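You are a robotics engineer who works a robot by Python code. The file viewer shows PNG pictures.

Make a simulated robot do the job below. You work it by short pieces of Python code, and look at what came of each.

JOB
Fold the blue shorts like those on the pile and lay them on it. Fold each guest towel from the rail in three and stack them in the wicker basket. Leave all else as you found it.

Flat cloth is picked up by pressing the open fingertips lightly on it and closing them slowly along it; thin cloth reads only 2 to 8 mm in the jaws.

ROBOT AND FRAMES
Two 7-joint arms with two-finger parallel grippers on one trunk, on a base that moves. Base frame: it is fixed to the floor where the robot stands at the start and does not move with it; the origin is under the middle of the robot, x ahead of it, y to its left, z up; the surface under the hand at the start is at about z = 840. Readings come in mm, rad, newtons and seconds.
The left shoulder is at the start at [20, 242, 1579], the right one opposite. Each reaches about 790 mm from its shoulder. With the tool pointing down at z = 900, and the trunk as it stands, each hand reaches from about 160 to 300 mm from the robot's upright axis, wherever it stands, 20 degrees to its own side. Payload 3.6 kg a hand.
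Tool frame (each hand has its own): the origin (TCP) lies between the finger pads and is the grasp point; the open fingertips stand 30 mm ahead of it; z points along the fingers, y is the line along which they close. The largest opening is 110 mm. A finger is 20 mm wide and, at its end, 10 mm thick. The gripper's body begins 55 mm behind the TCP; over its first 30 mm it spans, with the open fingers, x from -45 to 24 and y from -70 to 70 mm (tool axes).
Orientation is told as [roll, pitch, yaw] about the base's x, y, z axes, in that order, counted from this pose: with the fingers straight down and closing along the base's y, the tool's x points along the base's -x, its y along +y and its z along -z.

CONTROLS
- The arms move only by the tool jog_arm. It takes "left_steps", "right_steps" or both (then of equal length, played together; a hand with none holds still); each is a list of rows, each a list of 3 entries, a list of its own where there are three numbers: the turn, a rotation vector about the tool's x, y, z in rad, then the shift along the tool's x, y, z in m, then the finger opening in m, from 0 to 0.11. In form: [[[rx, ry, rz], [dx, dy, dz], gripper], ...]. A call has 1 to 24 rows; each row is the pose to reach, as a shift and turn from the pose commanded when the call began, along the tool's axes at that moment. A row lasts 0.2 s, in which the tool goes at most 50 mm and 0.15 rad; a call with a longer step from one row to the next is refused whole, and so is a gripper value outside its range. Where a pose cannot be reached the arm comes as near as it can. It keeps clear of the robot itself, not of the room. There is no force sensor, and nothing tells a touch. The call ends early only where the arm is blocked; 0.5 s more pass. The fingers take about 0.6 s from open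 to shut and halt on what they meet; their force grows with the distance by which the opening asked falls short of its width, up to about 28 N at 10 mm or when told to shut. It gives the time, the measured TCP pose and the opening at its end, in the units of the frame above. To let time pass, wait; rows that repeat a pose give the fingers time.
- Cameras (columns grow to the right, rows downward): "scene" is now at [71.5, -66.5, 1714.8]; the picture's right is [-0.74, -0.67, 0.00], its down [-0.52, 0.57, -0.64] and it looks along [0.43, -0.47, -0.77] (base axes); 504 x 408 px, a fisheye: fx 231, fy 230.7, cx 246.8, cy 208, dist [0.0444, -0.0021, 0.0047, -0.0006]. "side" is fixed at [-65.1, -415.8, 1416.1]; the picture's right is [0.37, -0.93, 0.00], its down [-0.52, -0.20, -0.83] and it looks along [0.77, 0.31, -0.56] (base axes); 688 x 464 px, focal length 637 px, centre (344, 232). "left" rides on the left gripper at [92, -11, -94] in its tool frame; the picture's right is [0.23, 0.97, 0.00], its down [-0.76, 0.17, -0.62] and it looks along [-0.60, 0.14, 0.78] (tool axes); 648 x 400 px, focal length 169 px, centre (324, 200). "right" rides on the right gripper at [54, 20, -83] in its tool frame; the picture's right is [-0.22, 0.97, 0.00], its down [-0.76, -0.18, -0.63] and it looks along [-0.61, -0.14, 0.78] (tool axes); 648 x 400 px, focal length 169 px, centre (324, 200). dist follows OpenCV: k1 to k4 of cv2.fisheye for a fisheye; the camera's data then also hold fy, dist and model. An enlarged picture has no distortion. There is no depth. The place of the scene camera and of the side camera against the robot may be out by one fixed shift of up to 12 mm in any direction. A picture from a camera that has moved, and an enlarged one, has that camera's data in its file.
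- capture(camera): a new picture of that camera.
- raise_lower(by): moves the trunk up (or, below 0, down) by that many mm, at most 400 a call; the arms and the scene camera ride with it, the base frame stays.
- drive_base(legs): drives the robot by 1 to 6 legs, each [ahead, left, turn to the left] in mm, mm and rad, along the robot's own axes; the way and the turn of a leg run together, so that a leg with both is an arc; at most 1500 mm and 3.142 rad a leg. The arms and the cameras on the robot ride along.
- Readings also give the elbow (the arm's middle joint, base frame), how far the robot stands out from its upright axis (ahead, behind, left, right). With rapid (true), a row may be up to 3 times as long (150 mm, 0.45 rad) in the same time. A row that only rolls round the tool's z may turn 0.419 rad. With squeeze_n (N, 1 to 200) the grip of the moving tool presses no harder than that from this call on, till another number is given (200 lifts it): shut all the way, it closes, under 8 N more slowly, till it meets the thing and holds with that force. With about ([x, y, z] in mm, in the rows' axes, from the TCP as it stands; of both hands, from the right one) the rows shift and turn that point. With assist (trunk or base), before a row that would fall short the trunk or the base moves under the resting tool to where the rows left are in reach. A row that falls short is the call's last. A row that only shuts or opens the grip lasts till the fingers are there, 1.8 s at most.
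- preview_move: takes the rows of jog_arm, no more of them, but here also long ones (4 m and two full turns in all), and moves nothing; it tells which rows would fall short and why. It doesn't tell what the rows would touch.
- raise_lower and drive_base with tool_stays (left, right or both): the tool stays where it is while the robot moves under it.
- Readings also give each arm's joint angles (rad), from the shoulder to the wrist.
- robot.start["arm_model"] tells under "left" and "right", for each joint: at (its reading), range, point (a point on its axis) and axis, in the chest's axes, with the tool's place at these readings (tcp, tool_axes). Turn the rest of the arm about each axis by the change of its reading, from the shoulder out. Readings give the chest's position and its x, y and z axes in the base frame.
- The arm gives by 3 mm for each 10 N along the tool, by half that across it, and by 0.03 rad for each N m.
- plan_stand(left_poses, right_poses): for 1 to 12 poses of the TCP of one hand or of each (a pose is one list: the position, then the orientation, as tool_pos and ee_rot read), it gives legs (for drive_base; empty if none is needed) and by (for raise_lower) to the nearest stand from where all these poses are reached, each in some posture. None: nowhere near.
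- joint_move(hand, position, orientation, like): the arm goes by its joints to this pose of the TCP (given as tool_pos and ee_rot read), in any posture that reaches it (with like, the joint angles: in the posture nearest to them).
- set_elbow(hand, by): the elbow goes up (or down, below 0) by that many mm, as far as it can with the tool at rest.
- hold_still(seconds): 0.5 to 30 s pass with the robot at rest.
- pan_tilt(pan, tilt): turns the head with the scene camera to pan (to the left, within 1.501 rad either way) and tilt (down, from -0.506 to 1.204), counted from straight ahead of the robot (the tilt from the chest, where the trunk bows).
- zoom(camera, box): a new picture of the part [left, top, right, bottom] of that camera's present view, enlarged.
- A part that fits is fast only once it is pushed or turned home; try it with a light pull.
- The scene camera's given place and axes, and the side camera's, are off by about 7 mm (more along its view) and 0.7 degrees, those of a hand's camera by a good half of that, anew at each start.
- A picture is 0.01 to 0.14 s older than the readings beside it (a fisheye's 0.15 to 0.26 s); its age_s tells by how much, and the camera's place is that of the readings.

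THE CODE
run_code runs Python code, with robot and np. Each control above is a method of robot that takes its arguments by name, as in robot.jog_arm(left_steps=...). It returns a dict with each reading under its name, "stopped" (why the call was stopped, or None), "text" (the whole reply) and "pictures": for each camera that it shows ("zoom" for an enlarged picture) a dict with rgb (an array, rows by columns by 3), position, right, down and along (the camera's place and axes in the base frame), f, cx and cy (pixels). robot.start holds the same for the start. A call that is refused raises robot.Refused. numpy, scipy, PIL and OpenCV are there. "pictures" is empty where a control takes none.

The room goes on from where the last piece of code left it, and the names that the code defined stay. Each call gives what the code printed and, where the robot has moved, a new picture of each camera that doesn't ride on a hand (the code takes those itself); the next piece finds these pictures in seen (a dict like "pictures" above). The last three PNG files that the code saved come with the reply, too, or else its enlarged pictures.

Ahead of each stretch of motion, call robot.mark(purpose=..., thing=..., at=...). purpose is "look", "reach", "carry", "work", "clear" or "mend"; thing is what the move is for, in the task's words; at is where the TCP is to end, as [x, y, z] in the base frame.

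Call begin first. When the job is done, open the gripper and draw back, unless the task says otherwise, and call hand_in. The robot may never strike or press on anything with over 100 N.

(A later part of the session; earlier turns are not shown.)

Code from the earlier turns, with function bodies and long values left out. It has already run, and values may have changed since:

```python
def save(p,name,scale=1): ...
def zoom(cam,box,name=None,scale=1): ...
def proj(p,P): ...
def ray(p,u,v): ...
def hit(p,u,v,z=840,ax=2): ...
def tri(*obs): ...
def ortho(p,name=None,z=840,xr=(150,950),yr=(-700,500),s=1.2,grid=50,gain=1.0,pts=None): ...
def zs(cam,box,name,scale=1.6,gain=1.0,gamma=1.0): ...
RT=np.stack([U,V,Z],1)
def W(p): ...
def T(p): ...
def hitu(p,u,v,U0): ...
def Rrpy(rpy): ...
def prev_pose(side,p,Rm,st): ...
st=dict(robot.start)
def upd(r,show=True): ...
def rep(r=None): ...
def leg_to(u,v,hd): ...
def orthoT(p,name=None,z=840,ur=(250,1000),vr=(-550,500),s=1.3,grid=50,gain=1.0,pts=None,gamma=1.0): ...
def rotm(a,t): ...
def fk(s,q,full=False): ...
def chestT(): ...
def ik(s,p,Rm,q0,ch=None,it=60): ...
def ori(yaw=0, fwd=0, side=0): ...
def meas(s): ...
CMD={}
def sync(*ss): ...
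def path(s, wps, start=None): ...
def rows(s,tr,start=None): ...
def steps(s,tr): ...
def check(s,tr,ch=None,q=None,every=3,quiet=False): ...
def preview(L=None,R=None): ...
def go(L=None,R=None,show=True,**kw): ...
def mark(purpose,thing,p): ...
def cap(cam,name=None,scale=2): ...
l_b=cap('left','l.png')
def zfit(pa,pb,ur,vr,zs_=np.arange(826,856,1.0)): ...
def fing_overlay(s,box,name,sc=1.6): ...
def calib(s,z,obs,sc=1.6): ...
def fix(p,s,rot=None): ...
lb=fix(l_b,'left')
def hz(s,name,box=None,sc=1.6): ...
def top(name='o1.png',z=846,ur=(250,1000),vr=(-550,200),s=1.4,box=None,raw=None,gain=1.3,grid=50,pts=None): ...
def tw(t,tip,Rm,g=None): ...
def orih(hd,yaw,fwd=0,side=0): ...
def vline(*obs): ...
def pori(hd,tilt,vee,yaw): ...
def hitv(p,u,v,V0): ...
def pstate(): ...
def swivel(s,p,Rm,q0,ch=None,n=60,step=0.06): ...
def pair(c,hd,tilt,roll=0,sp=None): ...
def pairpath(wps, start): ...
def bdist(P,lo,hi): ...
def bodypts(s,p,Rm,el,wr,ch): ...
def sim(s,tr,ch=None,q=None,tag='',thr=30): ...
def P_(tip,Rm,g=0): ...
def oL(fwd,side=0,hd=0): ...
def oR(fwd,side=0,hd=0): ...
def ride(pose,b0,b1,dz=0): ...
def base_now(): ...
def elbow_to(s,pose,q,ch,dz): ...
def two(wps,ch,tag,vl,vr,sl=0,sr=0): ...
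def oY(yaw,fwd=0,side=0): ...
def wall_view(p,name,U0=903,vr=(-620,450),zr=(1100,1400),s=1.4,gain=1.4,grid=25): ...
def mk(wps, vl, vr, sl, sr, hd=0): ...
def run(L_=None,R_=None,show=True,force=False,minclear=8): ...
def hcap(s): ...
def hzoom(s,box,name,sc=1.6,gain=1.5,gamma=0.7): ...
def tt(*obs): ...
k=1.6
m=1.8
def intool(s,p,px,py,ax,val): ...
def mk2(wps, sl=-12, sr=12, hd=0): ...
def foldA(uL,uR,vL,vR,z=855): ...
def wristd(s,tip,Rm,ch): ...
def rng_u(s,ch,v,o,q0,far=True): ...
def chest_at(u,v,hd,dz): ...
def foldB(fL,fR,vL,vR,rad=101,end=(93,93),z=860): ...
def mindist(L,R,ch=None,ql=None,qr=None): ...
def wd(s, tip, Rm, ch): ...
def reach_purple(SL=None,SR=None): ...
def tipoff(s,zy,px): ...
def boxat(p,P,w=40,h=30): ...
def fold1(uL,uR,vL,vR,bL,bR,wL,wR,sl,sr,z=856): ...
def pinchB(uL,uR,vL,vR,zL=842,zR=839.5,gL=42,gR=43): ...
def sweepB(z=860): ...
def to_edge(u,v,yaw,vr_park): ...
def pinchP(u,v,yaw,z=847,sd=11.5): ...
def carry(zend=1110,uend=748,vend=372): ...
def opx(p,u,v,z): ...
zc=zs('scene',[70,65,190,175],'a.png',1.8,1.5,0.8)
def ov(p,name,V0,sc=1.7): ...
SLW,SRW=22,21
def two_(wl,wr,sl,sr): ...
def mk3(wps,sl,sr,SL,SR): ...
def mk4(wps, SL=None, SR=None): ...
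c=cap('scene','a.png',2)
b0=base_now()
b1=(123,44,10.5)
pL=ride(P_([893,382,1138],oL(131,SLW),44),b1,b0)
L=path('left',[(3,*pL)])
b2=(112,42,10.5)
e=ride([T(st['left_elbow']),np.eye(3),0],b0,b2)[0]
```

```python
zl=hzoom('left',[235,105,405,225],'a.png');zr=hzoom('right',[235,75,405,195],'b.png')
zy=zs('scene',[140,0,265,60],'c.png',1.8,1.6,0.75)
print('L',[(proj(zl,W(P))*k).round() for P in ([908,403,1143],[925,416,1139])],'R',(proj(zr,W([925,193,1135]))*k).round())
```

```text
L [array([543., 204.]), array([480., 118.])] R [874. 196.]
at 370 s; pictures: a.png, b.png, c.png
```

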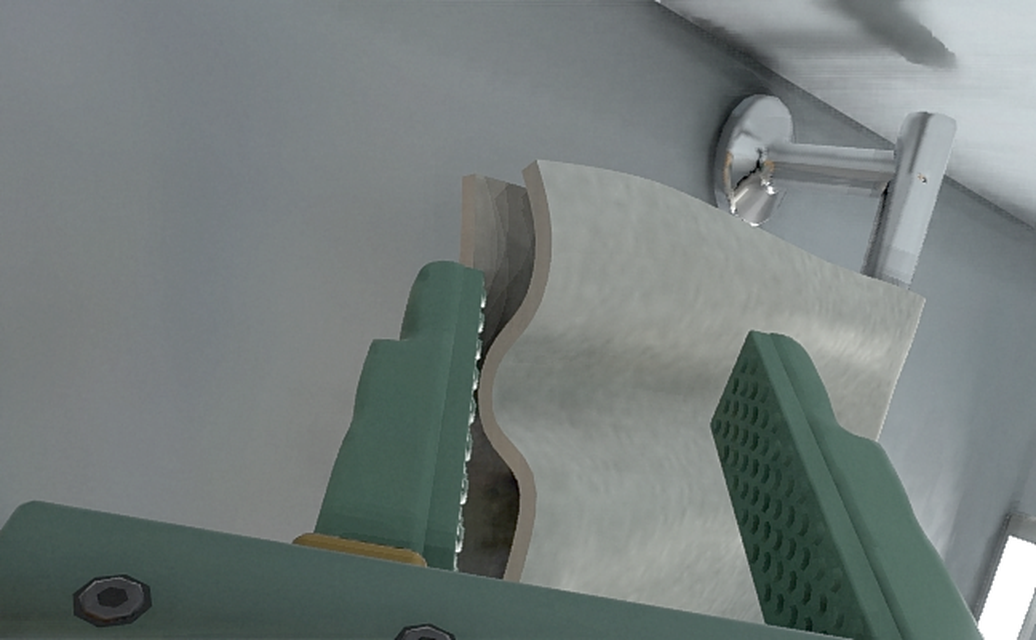

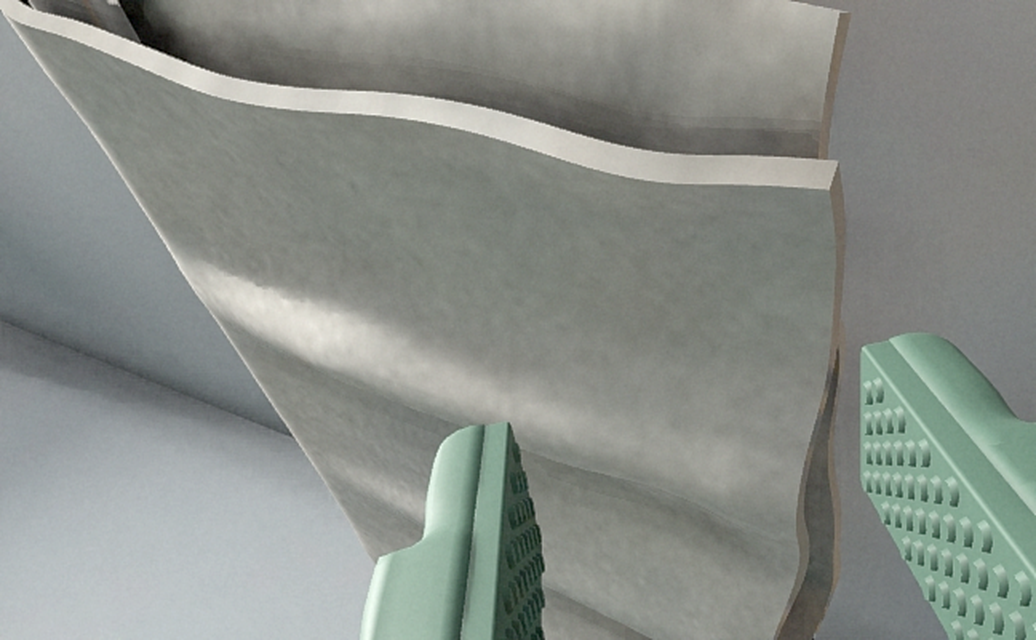

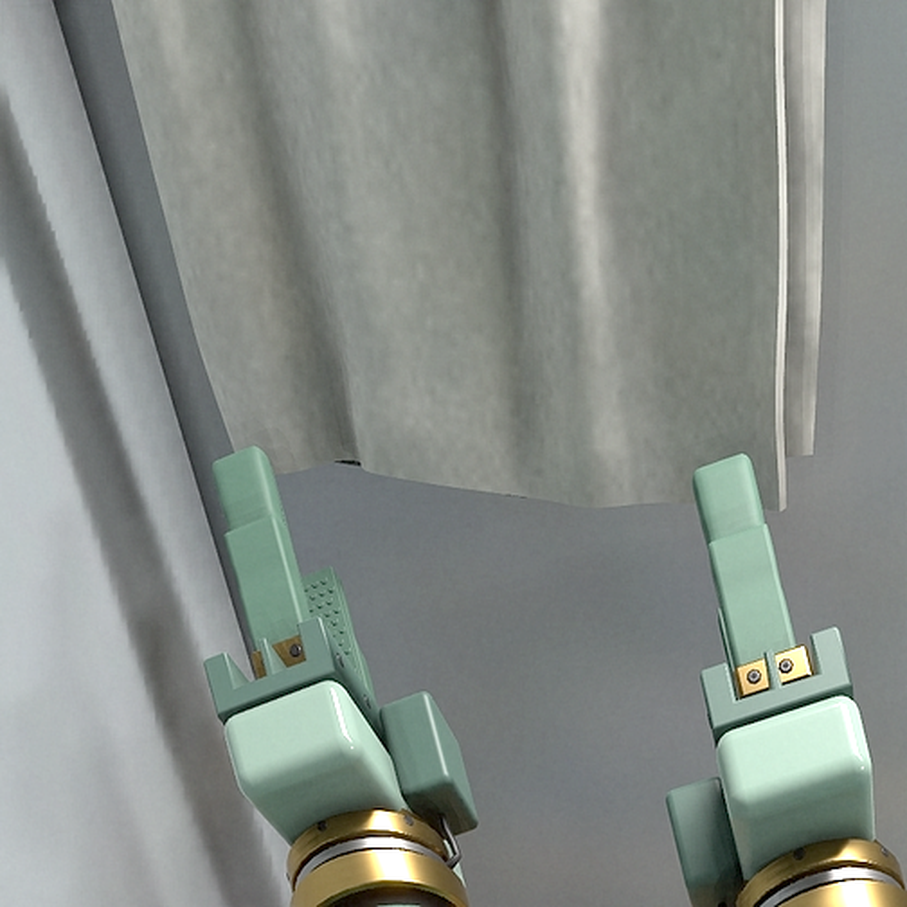

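```python
oL_=tipoff('left',zy,(238,452));oR_=tipoff('right',zy,(721,461));print(oL_,oR_)
print('FL',tt((zy,*(np.array((240,474))+oL_)/m),(zl,538/k,160/k)))
print('FL2',tt((zc,(370+9)/m,(727-2)/m),(zl,538/k,160/k)))
print('FR',tt((zy,*(np.array((780,510))+oR_)/m),(zr,829/k,189/k)))
print('BR',tt((zy,*(np.array((811,455))+oR_)/m),(zr,839/k,13/k)))
print('dipL',tt((zy,*(np.array((345,460))+oL_)/m),(zl,490/k,395/k)))
print('bulge',tt((zy,*(np.array((605,506))+oR_)/m),(zr,797/k,540/k)))
for V0 in (395,405,415): print('BL',hitv(zl,476/k,176/k,V0))
print('rail end',hitu(zl,930/k,115/k,915))
for s in ('left','right'):
    p,Rm=meas(s);print(s,(p+30*Rm[:,2]).round(1))
```

```text
[15.41574635 -3.47461213] [31.63507683 24.73924088]
FL (array([ 912.7,  410.2, 1143.9]), [0.4, 0.4])
FL2 (array([ 912.5,  409. , 1142.3]), [1.8, 1.8])
FR (array([ 905.7,  179.5, 1134.5]), [0.5, 0.5])
BR (array([ 932.5,  172. , 1145.5]), [0.5, 0.5])
dipL (array([ 917. ,  364.9, 1148.3]), [0.2, 0.2])
bulge (array([ 898.7,  248.2, 1133.6]), [0.7, 0.7])
BL [ 792.5  395.  1024. ]
BL [ 915.4  405.  1132.3]
BL [1038.4  415.  1240.6]
rail end [ 915.   459.  1308.1]
left [ 880.8  381.5 1138.3]
right [ 865.3  191.1 1135.6]
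at 370 s; pictures: none, as the robot has not moved
```

```python
print('wall',[hitu(zl,x/k,y/k,982) for x,y in ((660,3),(810,92),(1030,226))])
b3=(129,44,10);ch3=chest_at(*b3,-450)
print(wd('left',[912,398,1169],oL(130,SLW),ch3),wd('left',[922,398,1162],oL(126,SLW),ch3),wd('right',[908,200,1161],oR(131,SRW),ch3))
SL=ride(CMD['left'],base_now(),b3);SR=ride(CMD['right'],base_now(),b3)
print(SL[0]+30*SL[1][:,2],SR[0]+30*SR[1][:,2])
L=path('left',[tw(3,[904,390,1148],oL(131,SLW),44),tw(7,[912,398,1169],oL(130,SLW),44)],SL)
R=path('right',[tw(3,[894,194,1141],oR(129,SRW),44),tw(7,[908,200,1161],oR(131,SRW),44)],SR)
sim('left',L,ch3);sim('right',R,ch3);print(mindist(L,R,ch3))
```

```text
wall [array([ 982. ,  473. , 1250.7]), array([ 982. ,  473.6, 1348.9]), array([ 982. ,  473.7, 1646.5])]
582.4428352546739 583.0518904264266 581.2678896991758
[ 898.37192937  375.92064416 1138.31419308] [ 881.03093911  185.62358619 1135.5725229 ]
   l err 0 lim 0.6 (2, 4) elb end [ 477.  385. 1075.] vmax 385.0 q [ 1.62  0.2  -1.54  0.72 -0.58 -1.28  1.25] {'wall': (17, 'cam', 7)}
   r err 0 lim 0.38 (2, 7) elb end [ 562.  -89. 1083.] vmax -89.0 q [ 1.66 -0.02 -1.75  0.73 -0.77 -1.13  1.01] {'br': (23, 'fore', 2)}
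(35, 1, 'fore', 'box')
at 370 s; pictures: none, as the robot has not moved
```

```python
SLW=23
mark('reach','white guest towel',[890,386,1151])
r=upd(robot.drive_base(legs=[leg_to(126,43,10.1)]),False);sync()
for s in ('left','right'): CMD[s][2]=44
print(base_now())
L=path('left',[tw(3,[904,390,1148],oL(131,SLW),44),tw(7,[912,397,1169],oL(130,SLW),44)])
R=path('right',[tw(3,[894,194,1141],oR(129,SRW),44),tw(7,[908,200,1161],oR(131,SRW),44)])
run(L,R)
zl=hzoom('left',[235,125,405,245],'a.png');zr=hzoom('right',[225,95,405,215],'b.png')
zy=zs('scene',[140,0,265,60],'c.png',1.8,1.6,0.75)
```

```text
(np.float64(125.54326996699139), np.float64(38.130006110609486), np.float64(10.48132403123548))
   l err 0 lim 0.54 (2, 5) elb end [ 475.  366. 1077.] vmax 375.0 q [ 1.62  0.14 -1.54  0.61 -0.59 -1.25  1.28] {'wall': (20, 'cam', 7)}
   r err 0 lim 0.36 (2, 7) elb end [ 554.  -82. 1083.] vmax -82.0 q [ 1.66 -0.04 -1.76  0.67 -0.79 -1.12  1.05] {'br': (23, 'fore', 1)}
t 372.7 base [125.5  38.1] 10.5 chest [ 197.    55.7 1128.2] pitch 11.9 out [860.0, 320.0, 320.0, 300.0]
  left [ 890.3  385.4 1151.5] z [0.7  0.39 0.59] y [-0.65  0.    0.76] open 43.6 elbow [ 474.3  366.9 1076.2] q [ 1.62  0.14 -1.53  0.62 -0.6  -1.25  1.28]
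  right [ 885.9  189.3 1143. ] z [0.7  0.36 0.61] y [ 0.66  0.   -0.76] open 43.9 elbow [ 554.2  -83.2 1082.8] q [ 1.66 -0.04 -1.75  0.68 -0.79 -1.12  1.04]
at 373 s; pictures: scene, side, a.png, b.png, c.png
```

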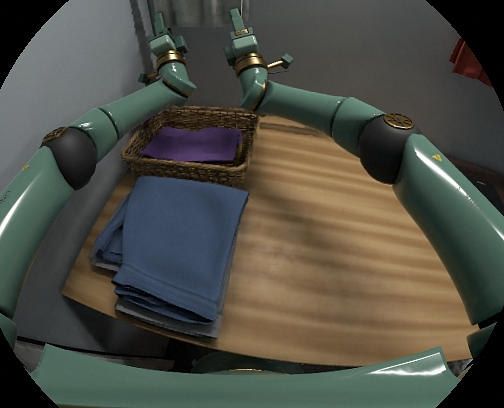

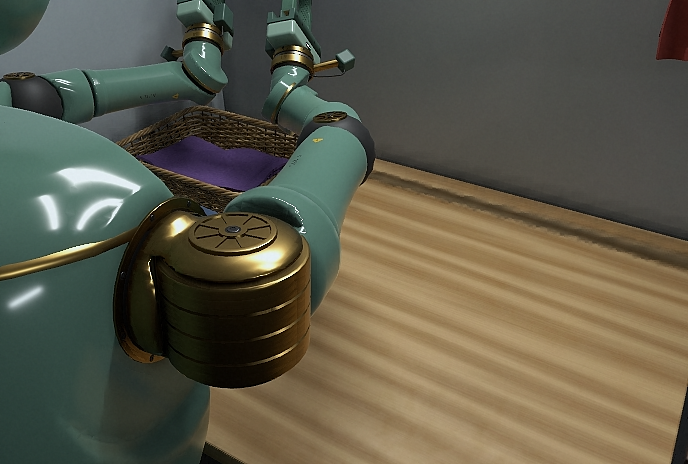

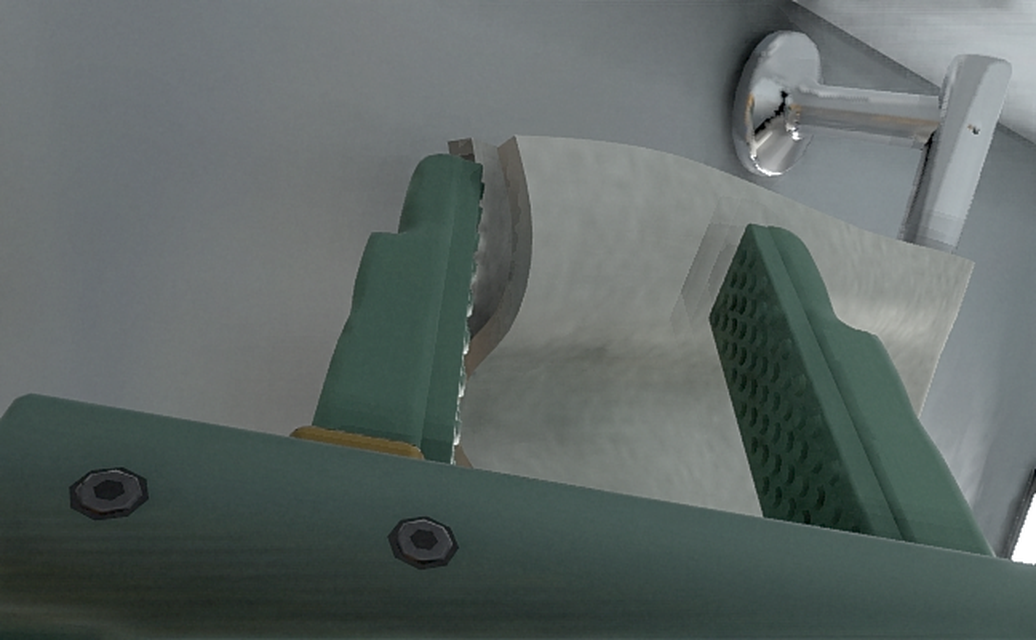

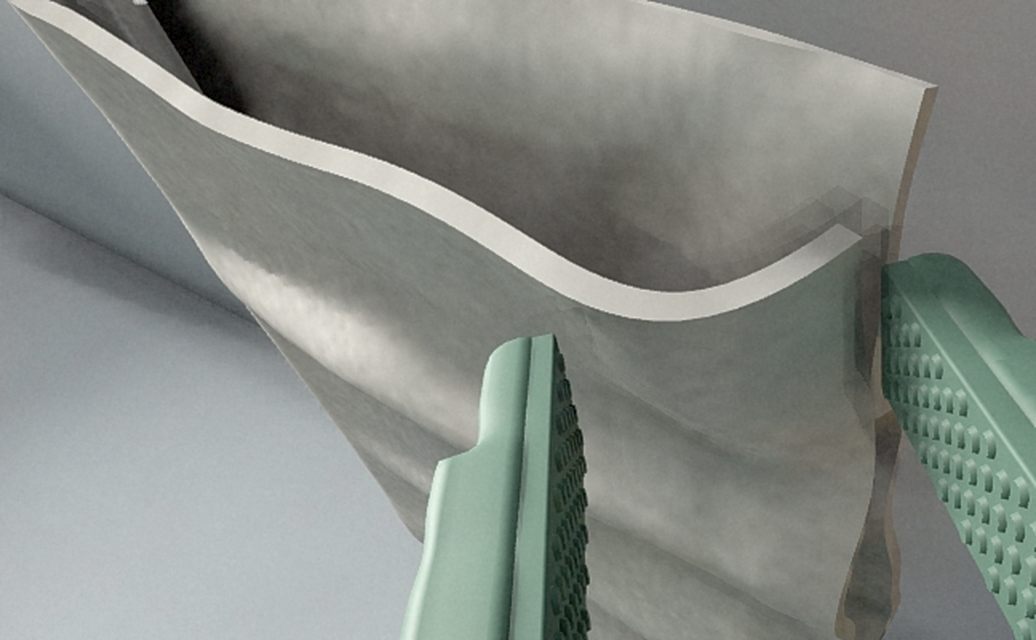

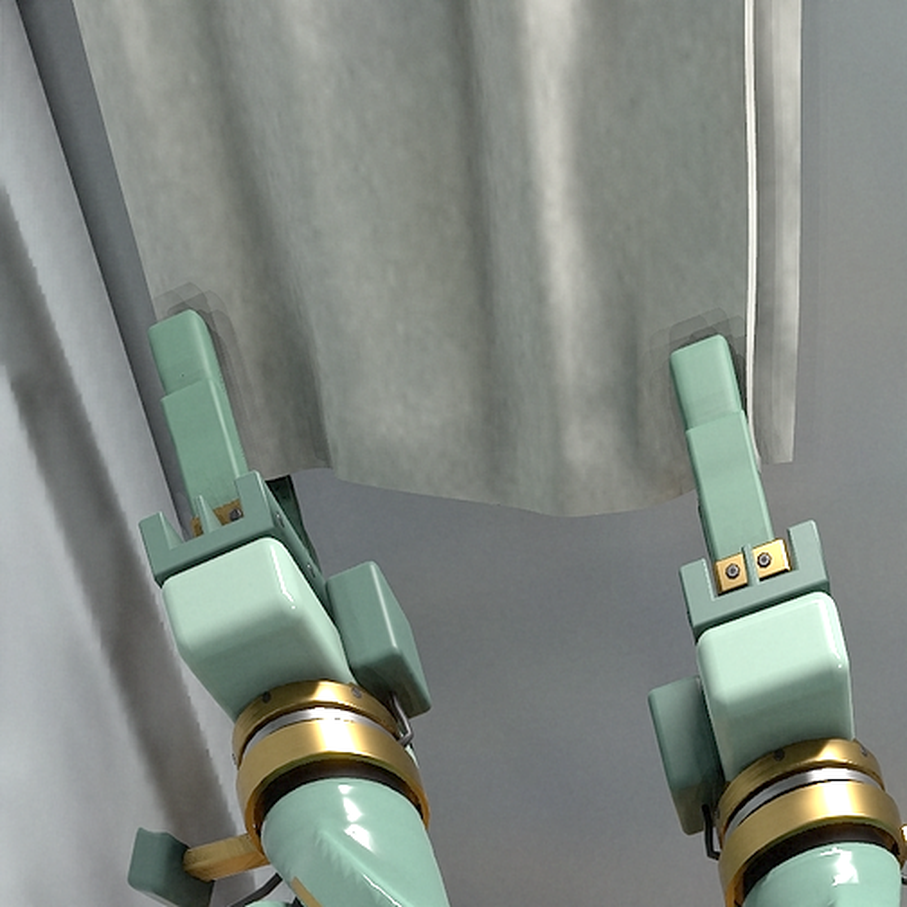

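```python
for x in (10,16,22):
    print('R x',x,[intool('right',zr,a/k,b/k,0,x) for a,b in ((860,236),(780,285),(660,321),(560,292),(450,222))])
print('R tips',intool('right',zr,883/k,265/k,0,10),intool('right',zr,553/k,335/k,0,10))
for x in (12,18,24):
    print('L x',x,[intool('left',zl,a/k,b/k,0,x) for a,b in ((515,137),(600,138),(700,163))])
print('L hem',[intool('left',zl,a/k,b/k,0,x) for a,b,x in ((531,220,10),(527,280,0),(505,335,-10))])
print('L tips',intool('left',zl,481/k,165/k,0,10),intool('left',zl,750/k,225/k,0,10))
p,Rm=meas('right');print(Rm.T@(np.array([932.5,172,1145.5])-p),hitv(zr,925/k,86/k,172))
p,Rm=meas('left');print(Rm.T@(np.array([912.6,410,1143.5])-p),Rm.T@(np.array([935,407,1150])-p))
```

```text
R x 10 [array([10. , 23.7, 44.1]), array([10. , 10.2, 33.1]), array([10. , -6.7, 29.5]), array([ 10. , -20.9,  47.1]), array([ 10. , -43.8,  94.6])]
R x 16 [array([16. , 20.2, 29.3]), array([16. ,  8.2, 19.5]), array([16. , -6.8, 16.3]), array([ 16. , -19.5,  32. ]), array([ 16. , -39.7,  74.1])]
R x 22 [array([22. , 16.7, 14.5]), array([22. ,  6.2,  5.9]), array([22. , -7. ,  3.1]), array([ 22. , -18. ,  16.8]), array([ 22. , -35.7,  53.6])]
R tips [10.  24.  32.6] [ 10.  -21.8  32.1]
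L x 12 [array([ 12. , -19. ,  36.9]), array([12. , -4.2, 44.9]), array([12. , 13.8, 44.1])]
L x 18 [array([ 18. , -19.9,  21.9]), array([18. , -6.7, 29.1]), array([18. ,  9.4, 28.4])]
L x 24 [array([ 24. , -20.8,   6.9]), array([24. , -9.2, 13.3]), array([24. ,  5. , 12.6])]
L hem [array([ 10. , -15.6,  13.1]), array([  0. , -13.9,  13.4]), array([-10. , -15.1,  12.5])]
L tips [ 10.  -23.7  27.8] [10.  20.7 27.9]
[29.41848619 28.58468154 28.14357129] [ 936.5  172.  1148.5]
[ 18.03125467 -20.44155557  20.56698816] [  6.95315737 -29.93781373  39.00897399]
at 373 s; pictures: none, as the robot has not moved
```

```python
p,Rm,g=CMD['right']
R=path('right',[(3,p+Rm@[0,6,-0.5],Rm,44)])
mark('reach','white guest towel',R[-1][0])
run(None,R,show=False)
zl=hzoom('left',[235,125,405,245],'a.png');zr=hzoom('right',[225,95,405,215],'b.png')
```

```text
r err 0 lim 0.33 (2, 3) elb end [ 551.  -75. 1079.] vmax -75.0 q [ 1.65 -0.07 -1.76  0.61 -0.81 -1.1   1.09] {}
at 375 s; pictures: scene, side, a.png, b.png
```

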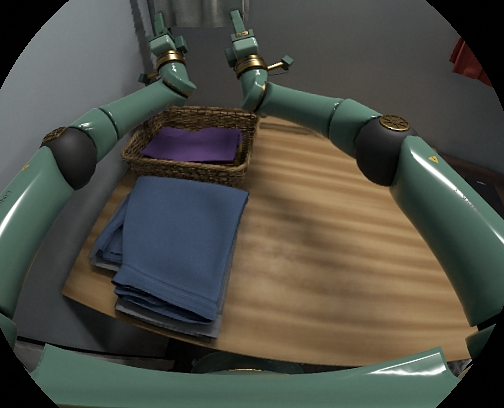

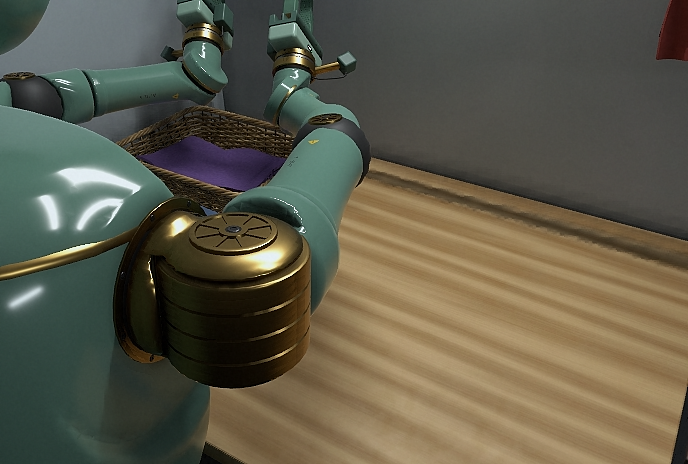

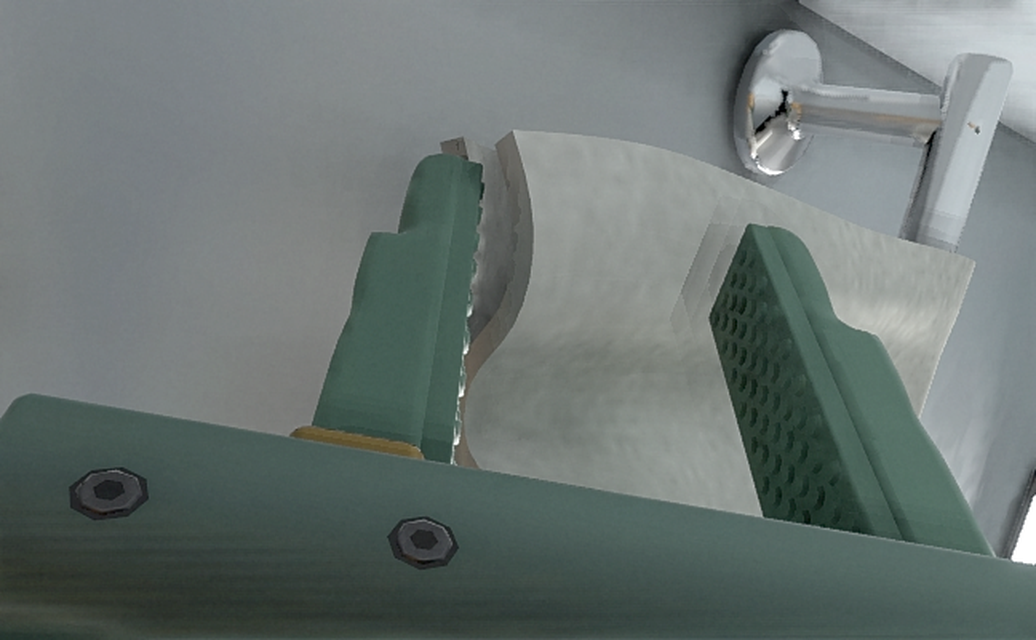

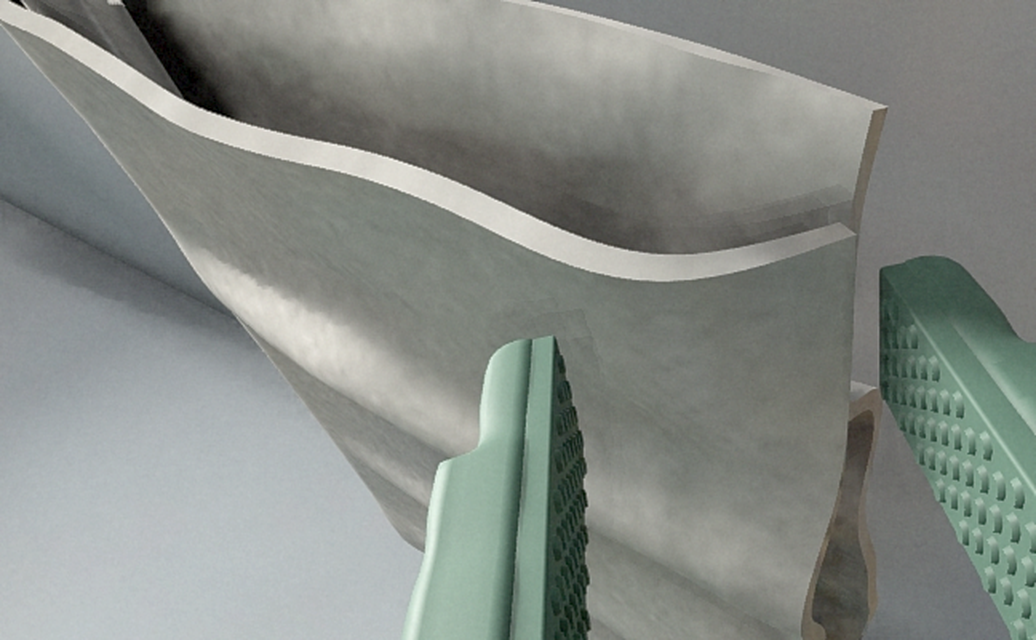

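```python
zy=zs('scene',[205,0,265,40],'c.png',1.8,1.6,0.75)
p,Rm=meas('right')
for P in ([905.7,179.5,1134.5],[932.5,172,1145.5],[898.7,248.2,1133.6]): print((Rm.T@(np.array(P)-p)).round(1),(proj(zr,W(P))*k).round())
for x in (12,16,20): print([intool('right',zr,a/k,b/k,0,x) for a,b in ((855,234),(760,264),(660,281),(560,257),(450,213))])
zr2=hzoom('right',[340,125,400,185],'b.png')
```

```text
[11.8 13.   5.5] [853. 355.]
[28.6 22.2 28.5] [881. 128.]
[-54.5   9.3  24.5] [814. 651.]
[array([12. , 21.4, 39.3]), array([12. ,  7.5, 35.9]), array([12. , -6.6, 37.4]), array([ 12. , -21.5,  55.7]), array([ 12. , -44. ,  92.9])]
[array([16. , 19. , 29.4]), array([16. ,  6.2, 26.2]), array([16. , -6.7, 27.6]), array([ 16. , -20.5,  44.5]), array([ 16. , -41.3,  78.8])]
[array([20. , 16.7, 19.4]), array([20. ,  5. , 16.6]), array([20. , -6.9, 17.8]), array([ 20. , -19.5,  33.3]), array([ 20. , -38.5,  64.7])]
at 375 s; pictures: c.png, b.png
```

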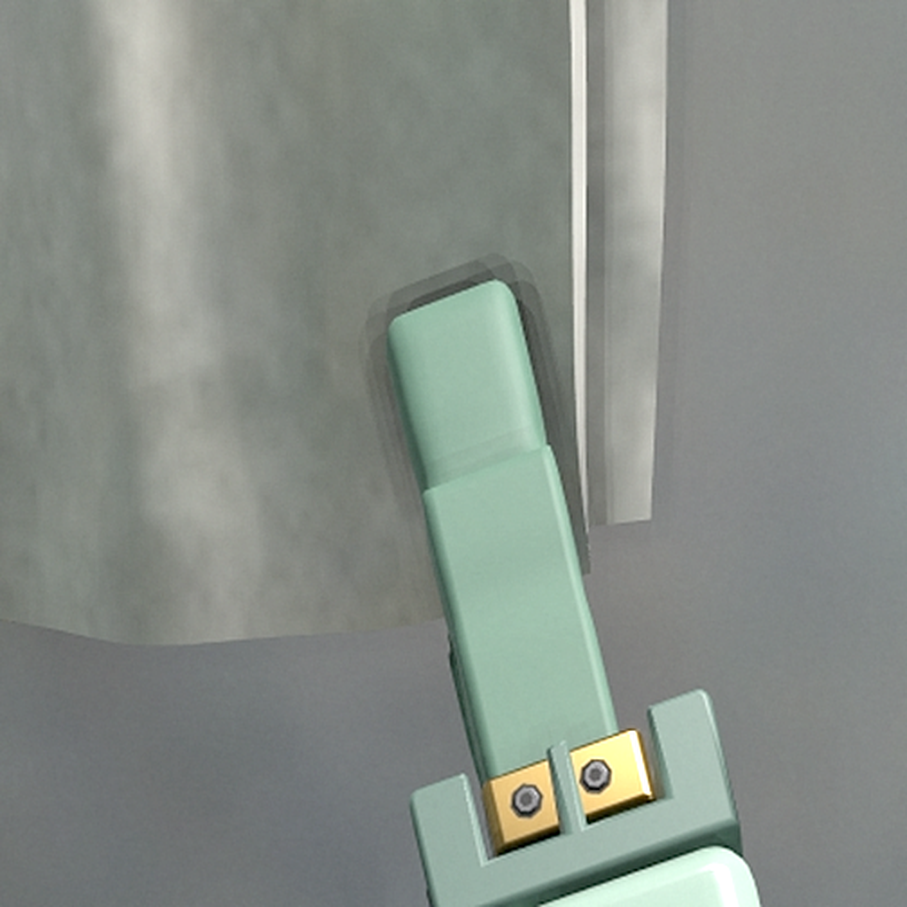

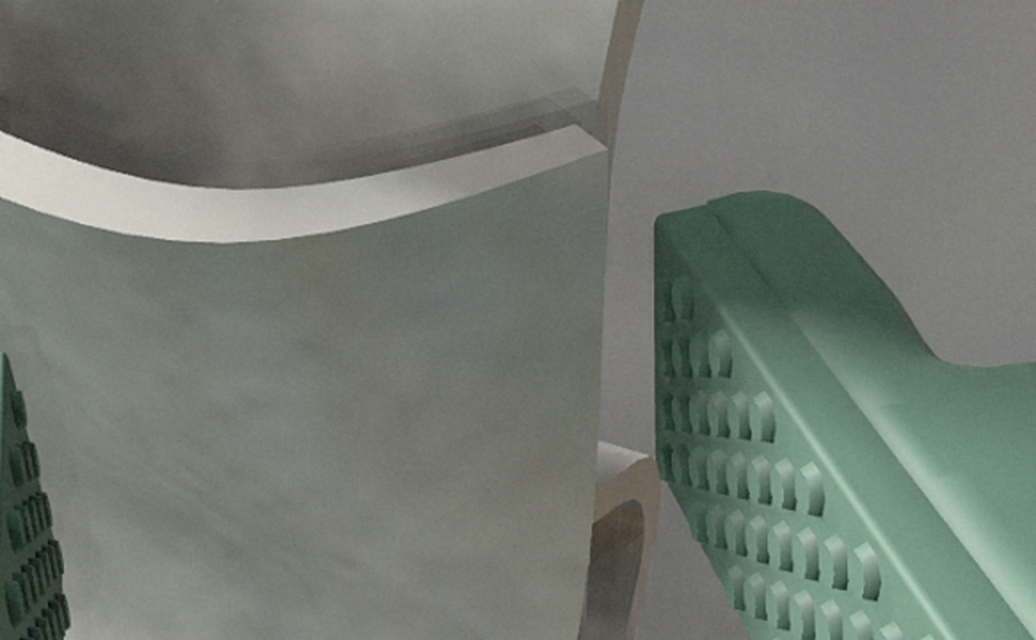

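```python
o_=tipoff('right',zy,(450,303));print(o_)
p,Rm=meas('right')
for nm,a_,b_ in (('front',(589,572),(855,234)),('back',(650,519),(873,108))):
    X,e=tt((zy,*(np.array(a_)+o_)/m),(zr,*np.array(b_)/k));print(nm,X,e,(Rm.T@(X-p)).round(1))
print([ (Rm.T@(hitu(zy,*(np.array((430,621))+o_)/m,U0)-p)).round(1) for U0 in (905,912,919)])
```

```text
[75.747819   41.27161221]
front [ 923.6  181.2 1142.8] [1.4, 1.4] [17.  18.5 23.8]
back [ 935.2  172.7 1147.4] [1.1, 1.1] [29.1 22.6 31.8]
[array([-12.6,   9.9,  16.8]), array([-12.5,  15.4,  21.5]), array([-12.4,  21.1,  26.1])]
at 375 s; pictures: none, as the robot has not moved
```

```python
R=path('right',[tw(3,[908,199,1144],oR(131,SRW),44),tw(5,[909,199,1144],oR(131,SRW),44),tw(8,[911,199.5,1158],oR(131,SRW),44)])
mark('mend','white guest towel',R[-1][0])
run(None,R,show=False)
zl=hzoom('left',[235,125,405,245],'a.png');zr=hzoom('right',[225,95,405,215],'b.png')
```

```text
r err 0 lim 0.33 (2, 6) elb end [ 552.  -76. 1080.] vmax -75.0 q [ 1.65 -0.06 -1.76  0.62 -0.81 -1.1   1.08] {'br': (20, 'fore', 3)}
at 377 s; pictures: scene, side, a.png, b.png
```

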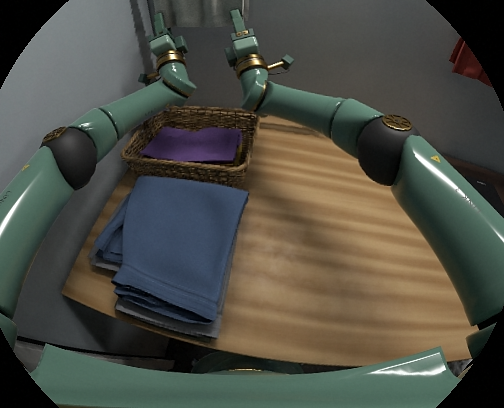

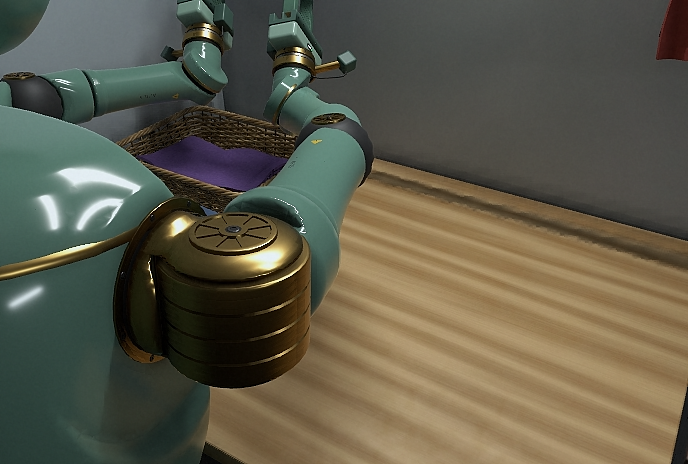

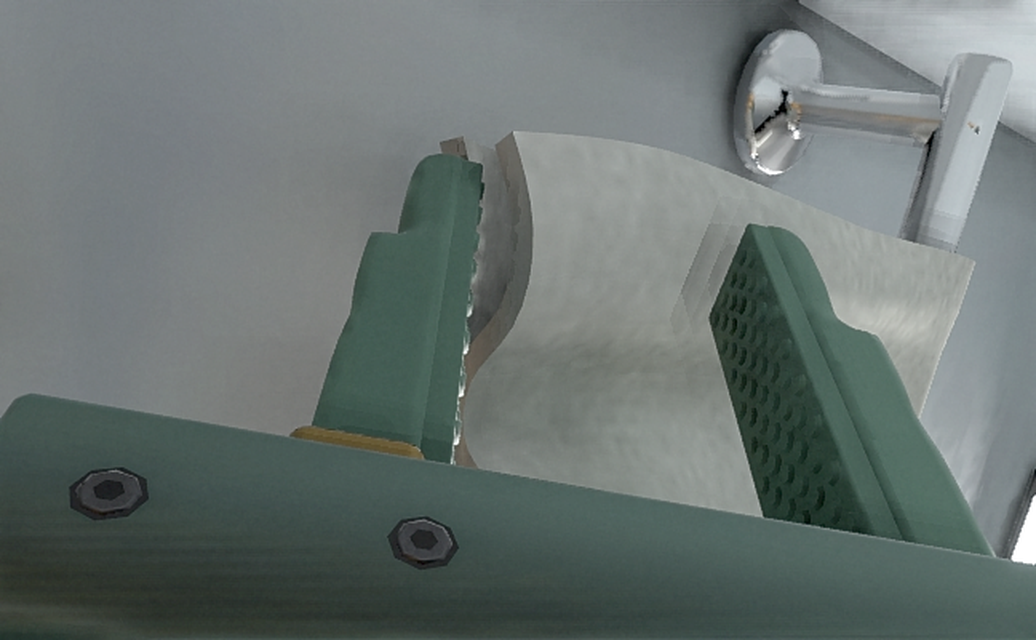

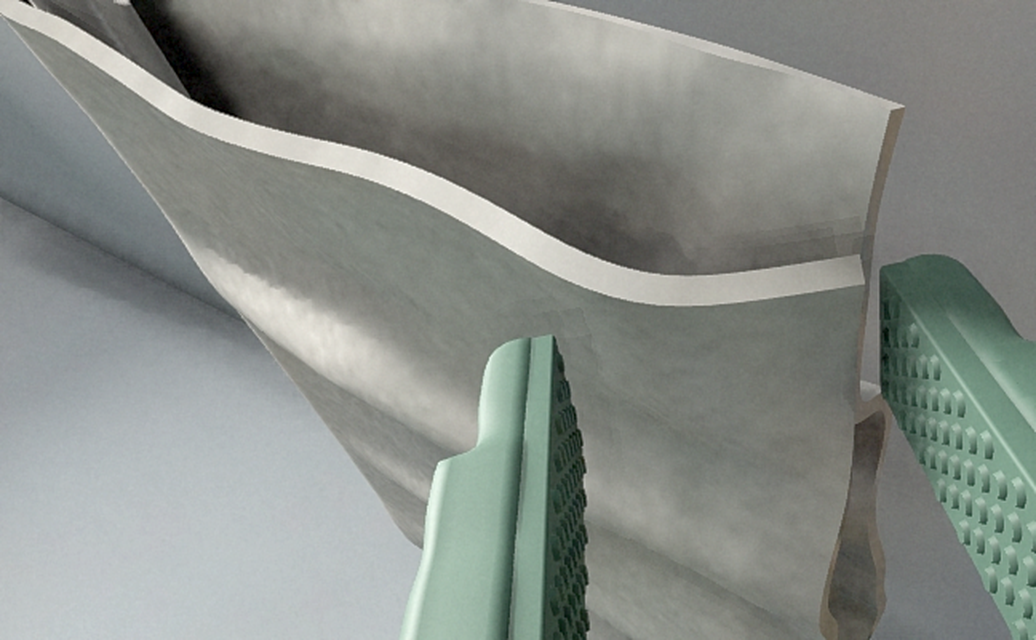

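```python
L=path('left',[tw(3,[917,397.5,1167],oL(129,SLW),24),tw(7,[921,398,1164],oL(127,SLW),0)])
R=path('right',[tw(3,[915.5,200,1156.5],oR(130,SRW),24),tw(7,[919,200.5,1155],oR(128,SRW),0)])
mark('reach','white guest towel',L[-1][0])
run(L,R)
zl=hzoom('left',[235,125,405,245],'a.png');zr=hzoom('right',[225,95,405,215],'b.png')
zy=zs('scene',[140,0,265,60],'c.png',1.8,1.6,0.75)
```

```text
l err 0 lim 0.51 (2, 4) elb end [ 476.  361. 1079.] vmax 363.0 q [ 1.63  0.12 -1.54  0.57 -0.59 -1.18  1.24] {'wall': (19, 'cam', 5)}
   r err 0 lim 0.32 (2, 3) elb end [ 551.  -75. 1082.] vmax -73.0 q [ 1.66 -0.07 -1.74  0.61 -0.79 -1.05  1.05] {}
t 379.3 base [125.5  38.1] 10.5 chest [ 196.9   55.6 1128.3] pitch 11.9 out [860.0, 320.0, 320.0, 300.0]
  left [ 898.8  386.2 1147.5] z [0.73 0.39 0.55] y [-0.6  0.   0.8] open 3.1 elbow [ 476.   361.9 1079. ] q [ 1.63  0.13 -1.54  0.58 -0.59 -1.19  1.24]
  right [ 896.5  188.6 1138.6] z [0.73 0.36 0.58] y [ 0.62 -0.   -0.79] open 4.3 elbow [ 552.4  -78.4 1083.1] q [ 1.66 -0.06 -1.74  0.63 -0.8  -1.05  1.04]
at 380 s; pictures: scene, side, a.png, b.png, c.png
```

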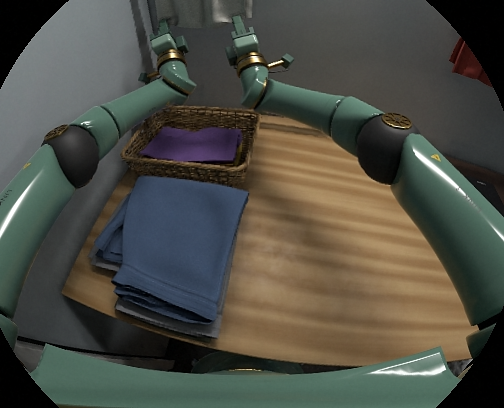

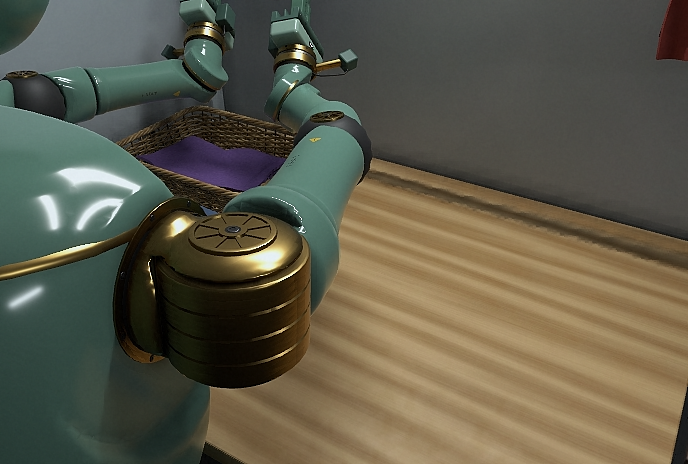

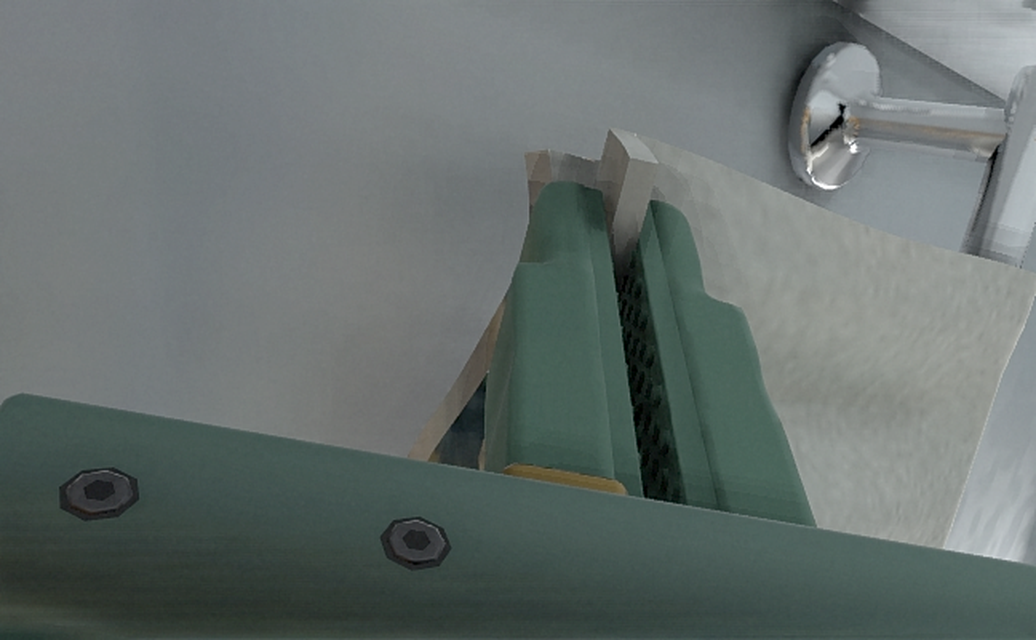

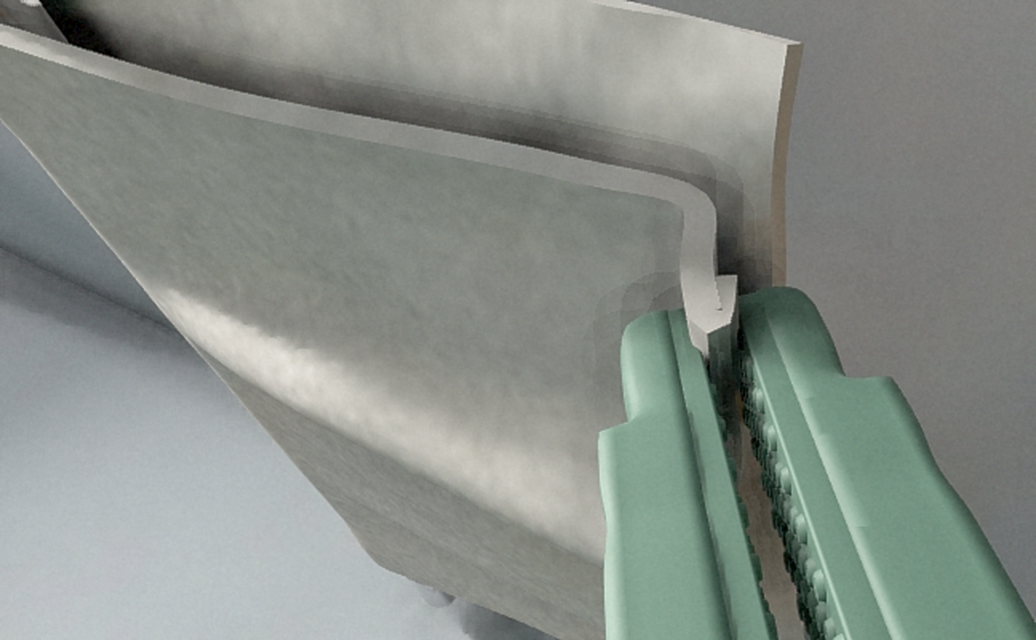

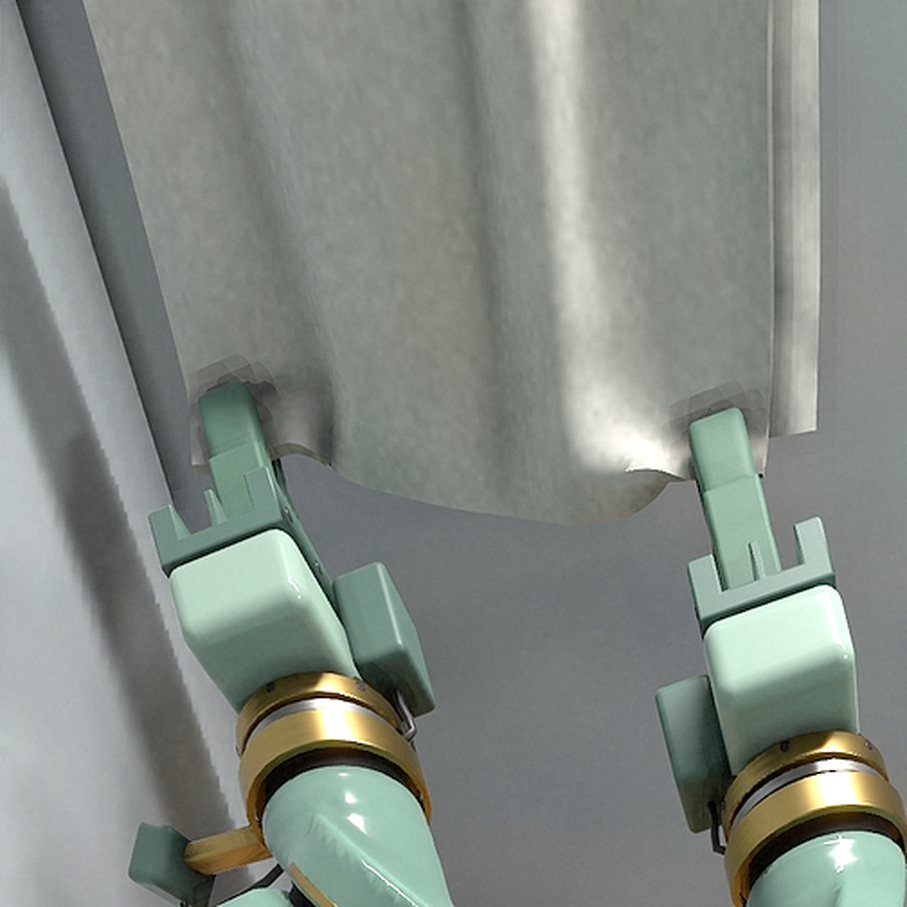

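```python
L=path('left',[tw(4,[895,389,1197],oL(136,SLW),0),tw(8,[870,377,1282],oL(144,SLW),0),tw(13,[858,368,1364],oL(146,SLW),0)])
R=path('right',[tw(4,[893,188,1193],oR(135,SRW),0),tw(8,[868,172,1280],oR(141,SRW),0),tw(13,[860,161,1362],oR(143,SRW),0)])
ql=sim('left',L,thr=45);qr=sim('right',R,thr=45);print(mindist(L,R))
els=[];q=np.array(st['left_joint angles'])
for p,Rm,g in L:
    q,e,er,el,wr=ik('left',p,Rm,q);els.append(el[1])
print(np.round(els))
if max(els)<395:
    mark('carry','white guest towel',L[-1][0])
    upd(robot.pan_tilt(pan=0.0,tilt=0.45),False)
    run(L,R)
    cap('scene','a.png',2)
```

```text
l err 0 lim 0.53 (2, 1) elb end [ 475.  377. 1151.] vmax 380.0 q [ 1.85  0.17 -1.43  0.79 -0.57 -1.34  1.18] {'wall': (21, 'cam', 1)}
   r err 0 lim 0.35 (2, 1) elb end [ 566. -151. 1181.] vmax -80.0 q [ 1.97  0.18 -1.67  1.05 -0.7  -1.05  0.79] {'br': (40, 'fore', 1)}
(38, 1, 'fore', 'box')
[362. 365. 368. 371. 373. 375. 377. 379. 380. 380. 380. 378. 377.]
   l err 0 lim 0.53 (2, 1) elb end [ 475.  377. 1151.] vmax 380.0 q [ 1.85  0.17 -1.43  0.79 -0.57 -1.34  1.18] {'wall': (21, 'cam', 1)}
   r err 0 lim 0.35 (2, 1) elb end [ 566. -151. 1181.] vmax -81.0 q [ 1.97  0.18 -1.67  1.05 -0.7  -1.05  0.79] {}
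t 383.9 base [125.5  38.1] 10.5 chest [ 197.5   55.6 1127.1] pitch 11.9 out [790.0, 320.0, 340.0, 340.0]
  left [ 842.4  357.  1341.5] z [0.52 0.39 0.76] y [-0.83  0.    0.56] open 3.1 elbow [ 474.3  378.  1150. ] q [ 1.85  0.18 -1.41  0.8  -0.58 -1.34  1.16]
  right [ 842.9  148.5 1340.4] z [0.56 0.36 0.74] y [ 0.8  0.  -0.6] open 4.3 elbow [ 564.8 -154.4 1183.1] q [ 1.98  0.19 -1.68  1.06 -0.68 -1.05  0.79]
at 384 s; pictures: scene, side, a.png
```

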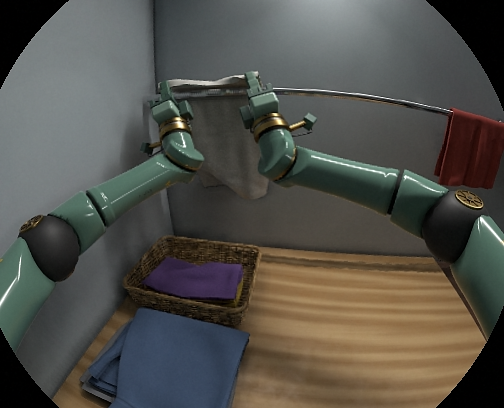

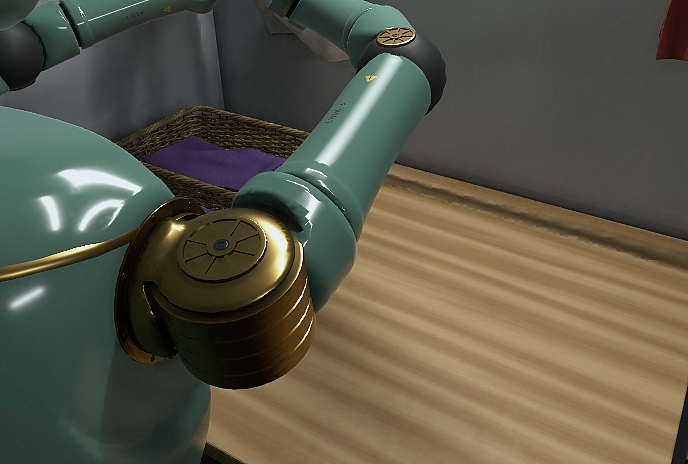

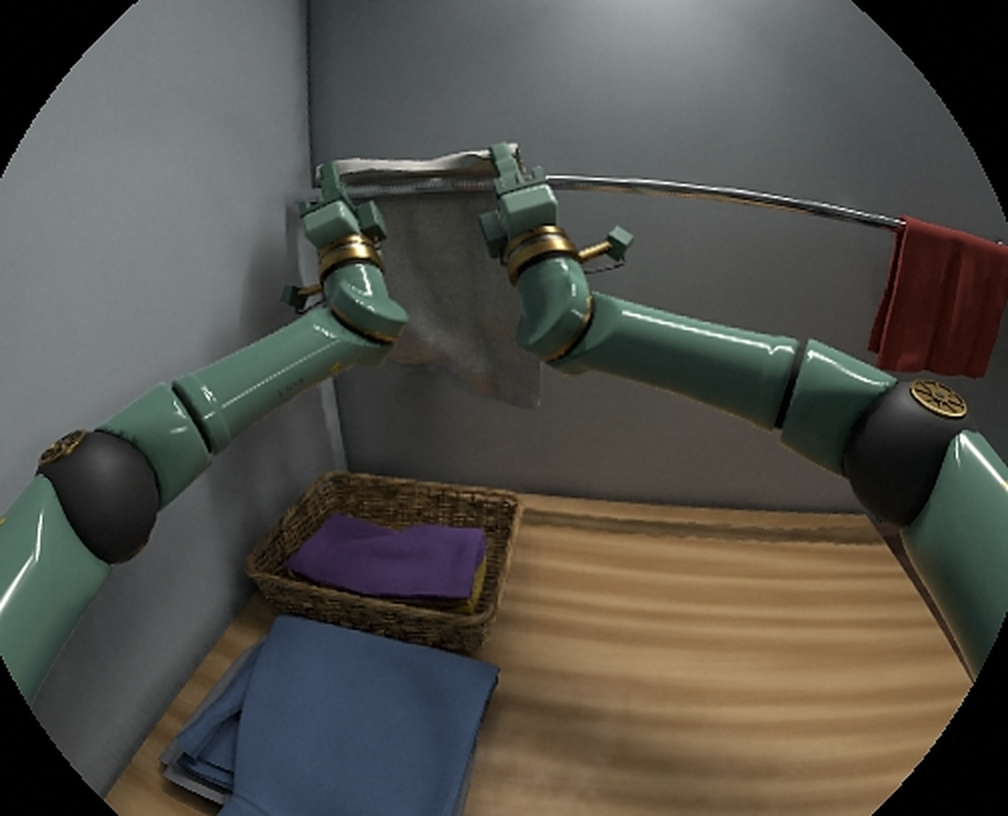

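```python
zy=zs('scene',[145,65,295,215],'a.png',1.8,1.8,0.7)
zsd=zs('side',[230,0,390,100],'b.png',1.6,1.6,0.7)
hl=hcap('left');save(hl,'c.png',1.6)
```

```text
at 388 s; pictures: a.png, b.png, c.png
```

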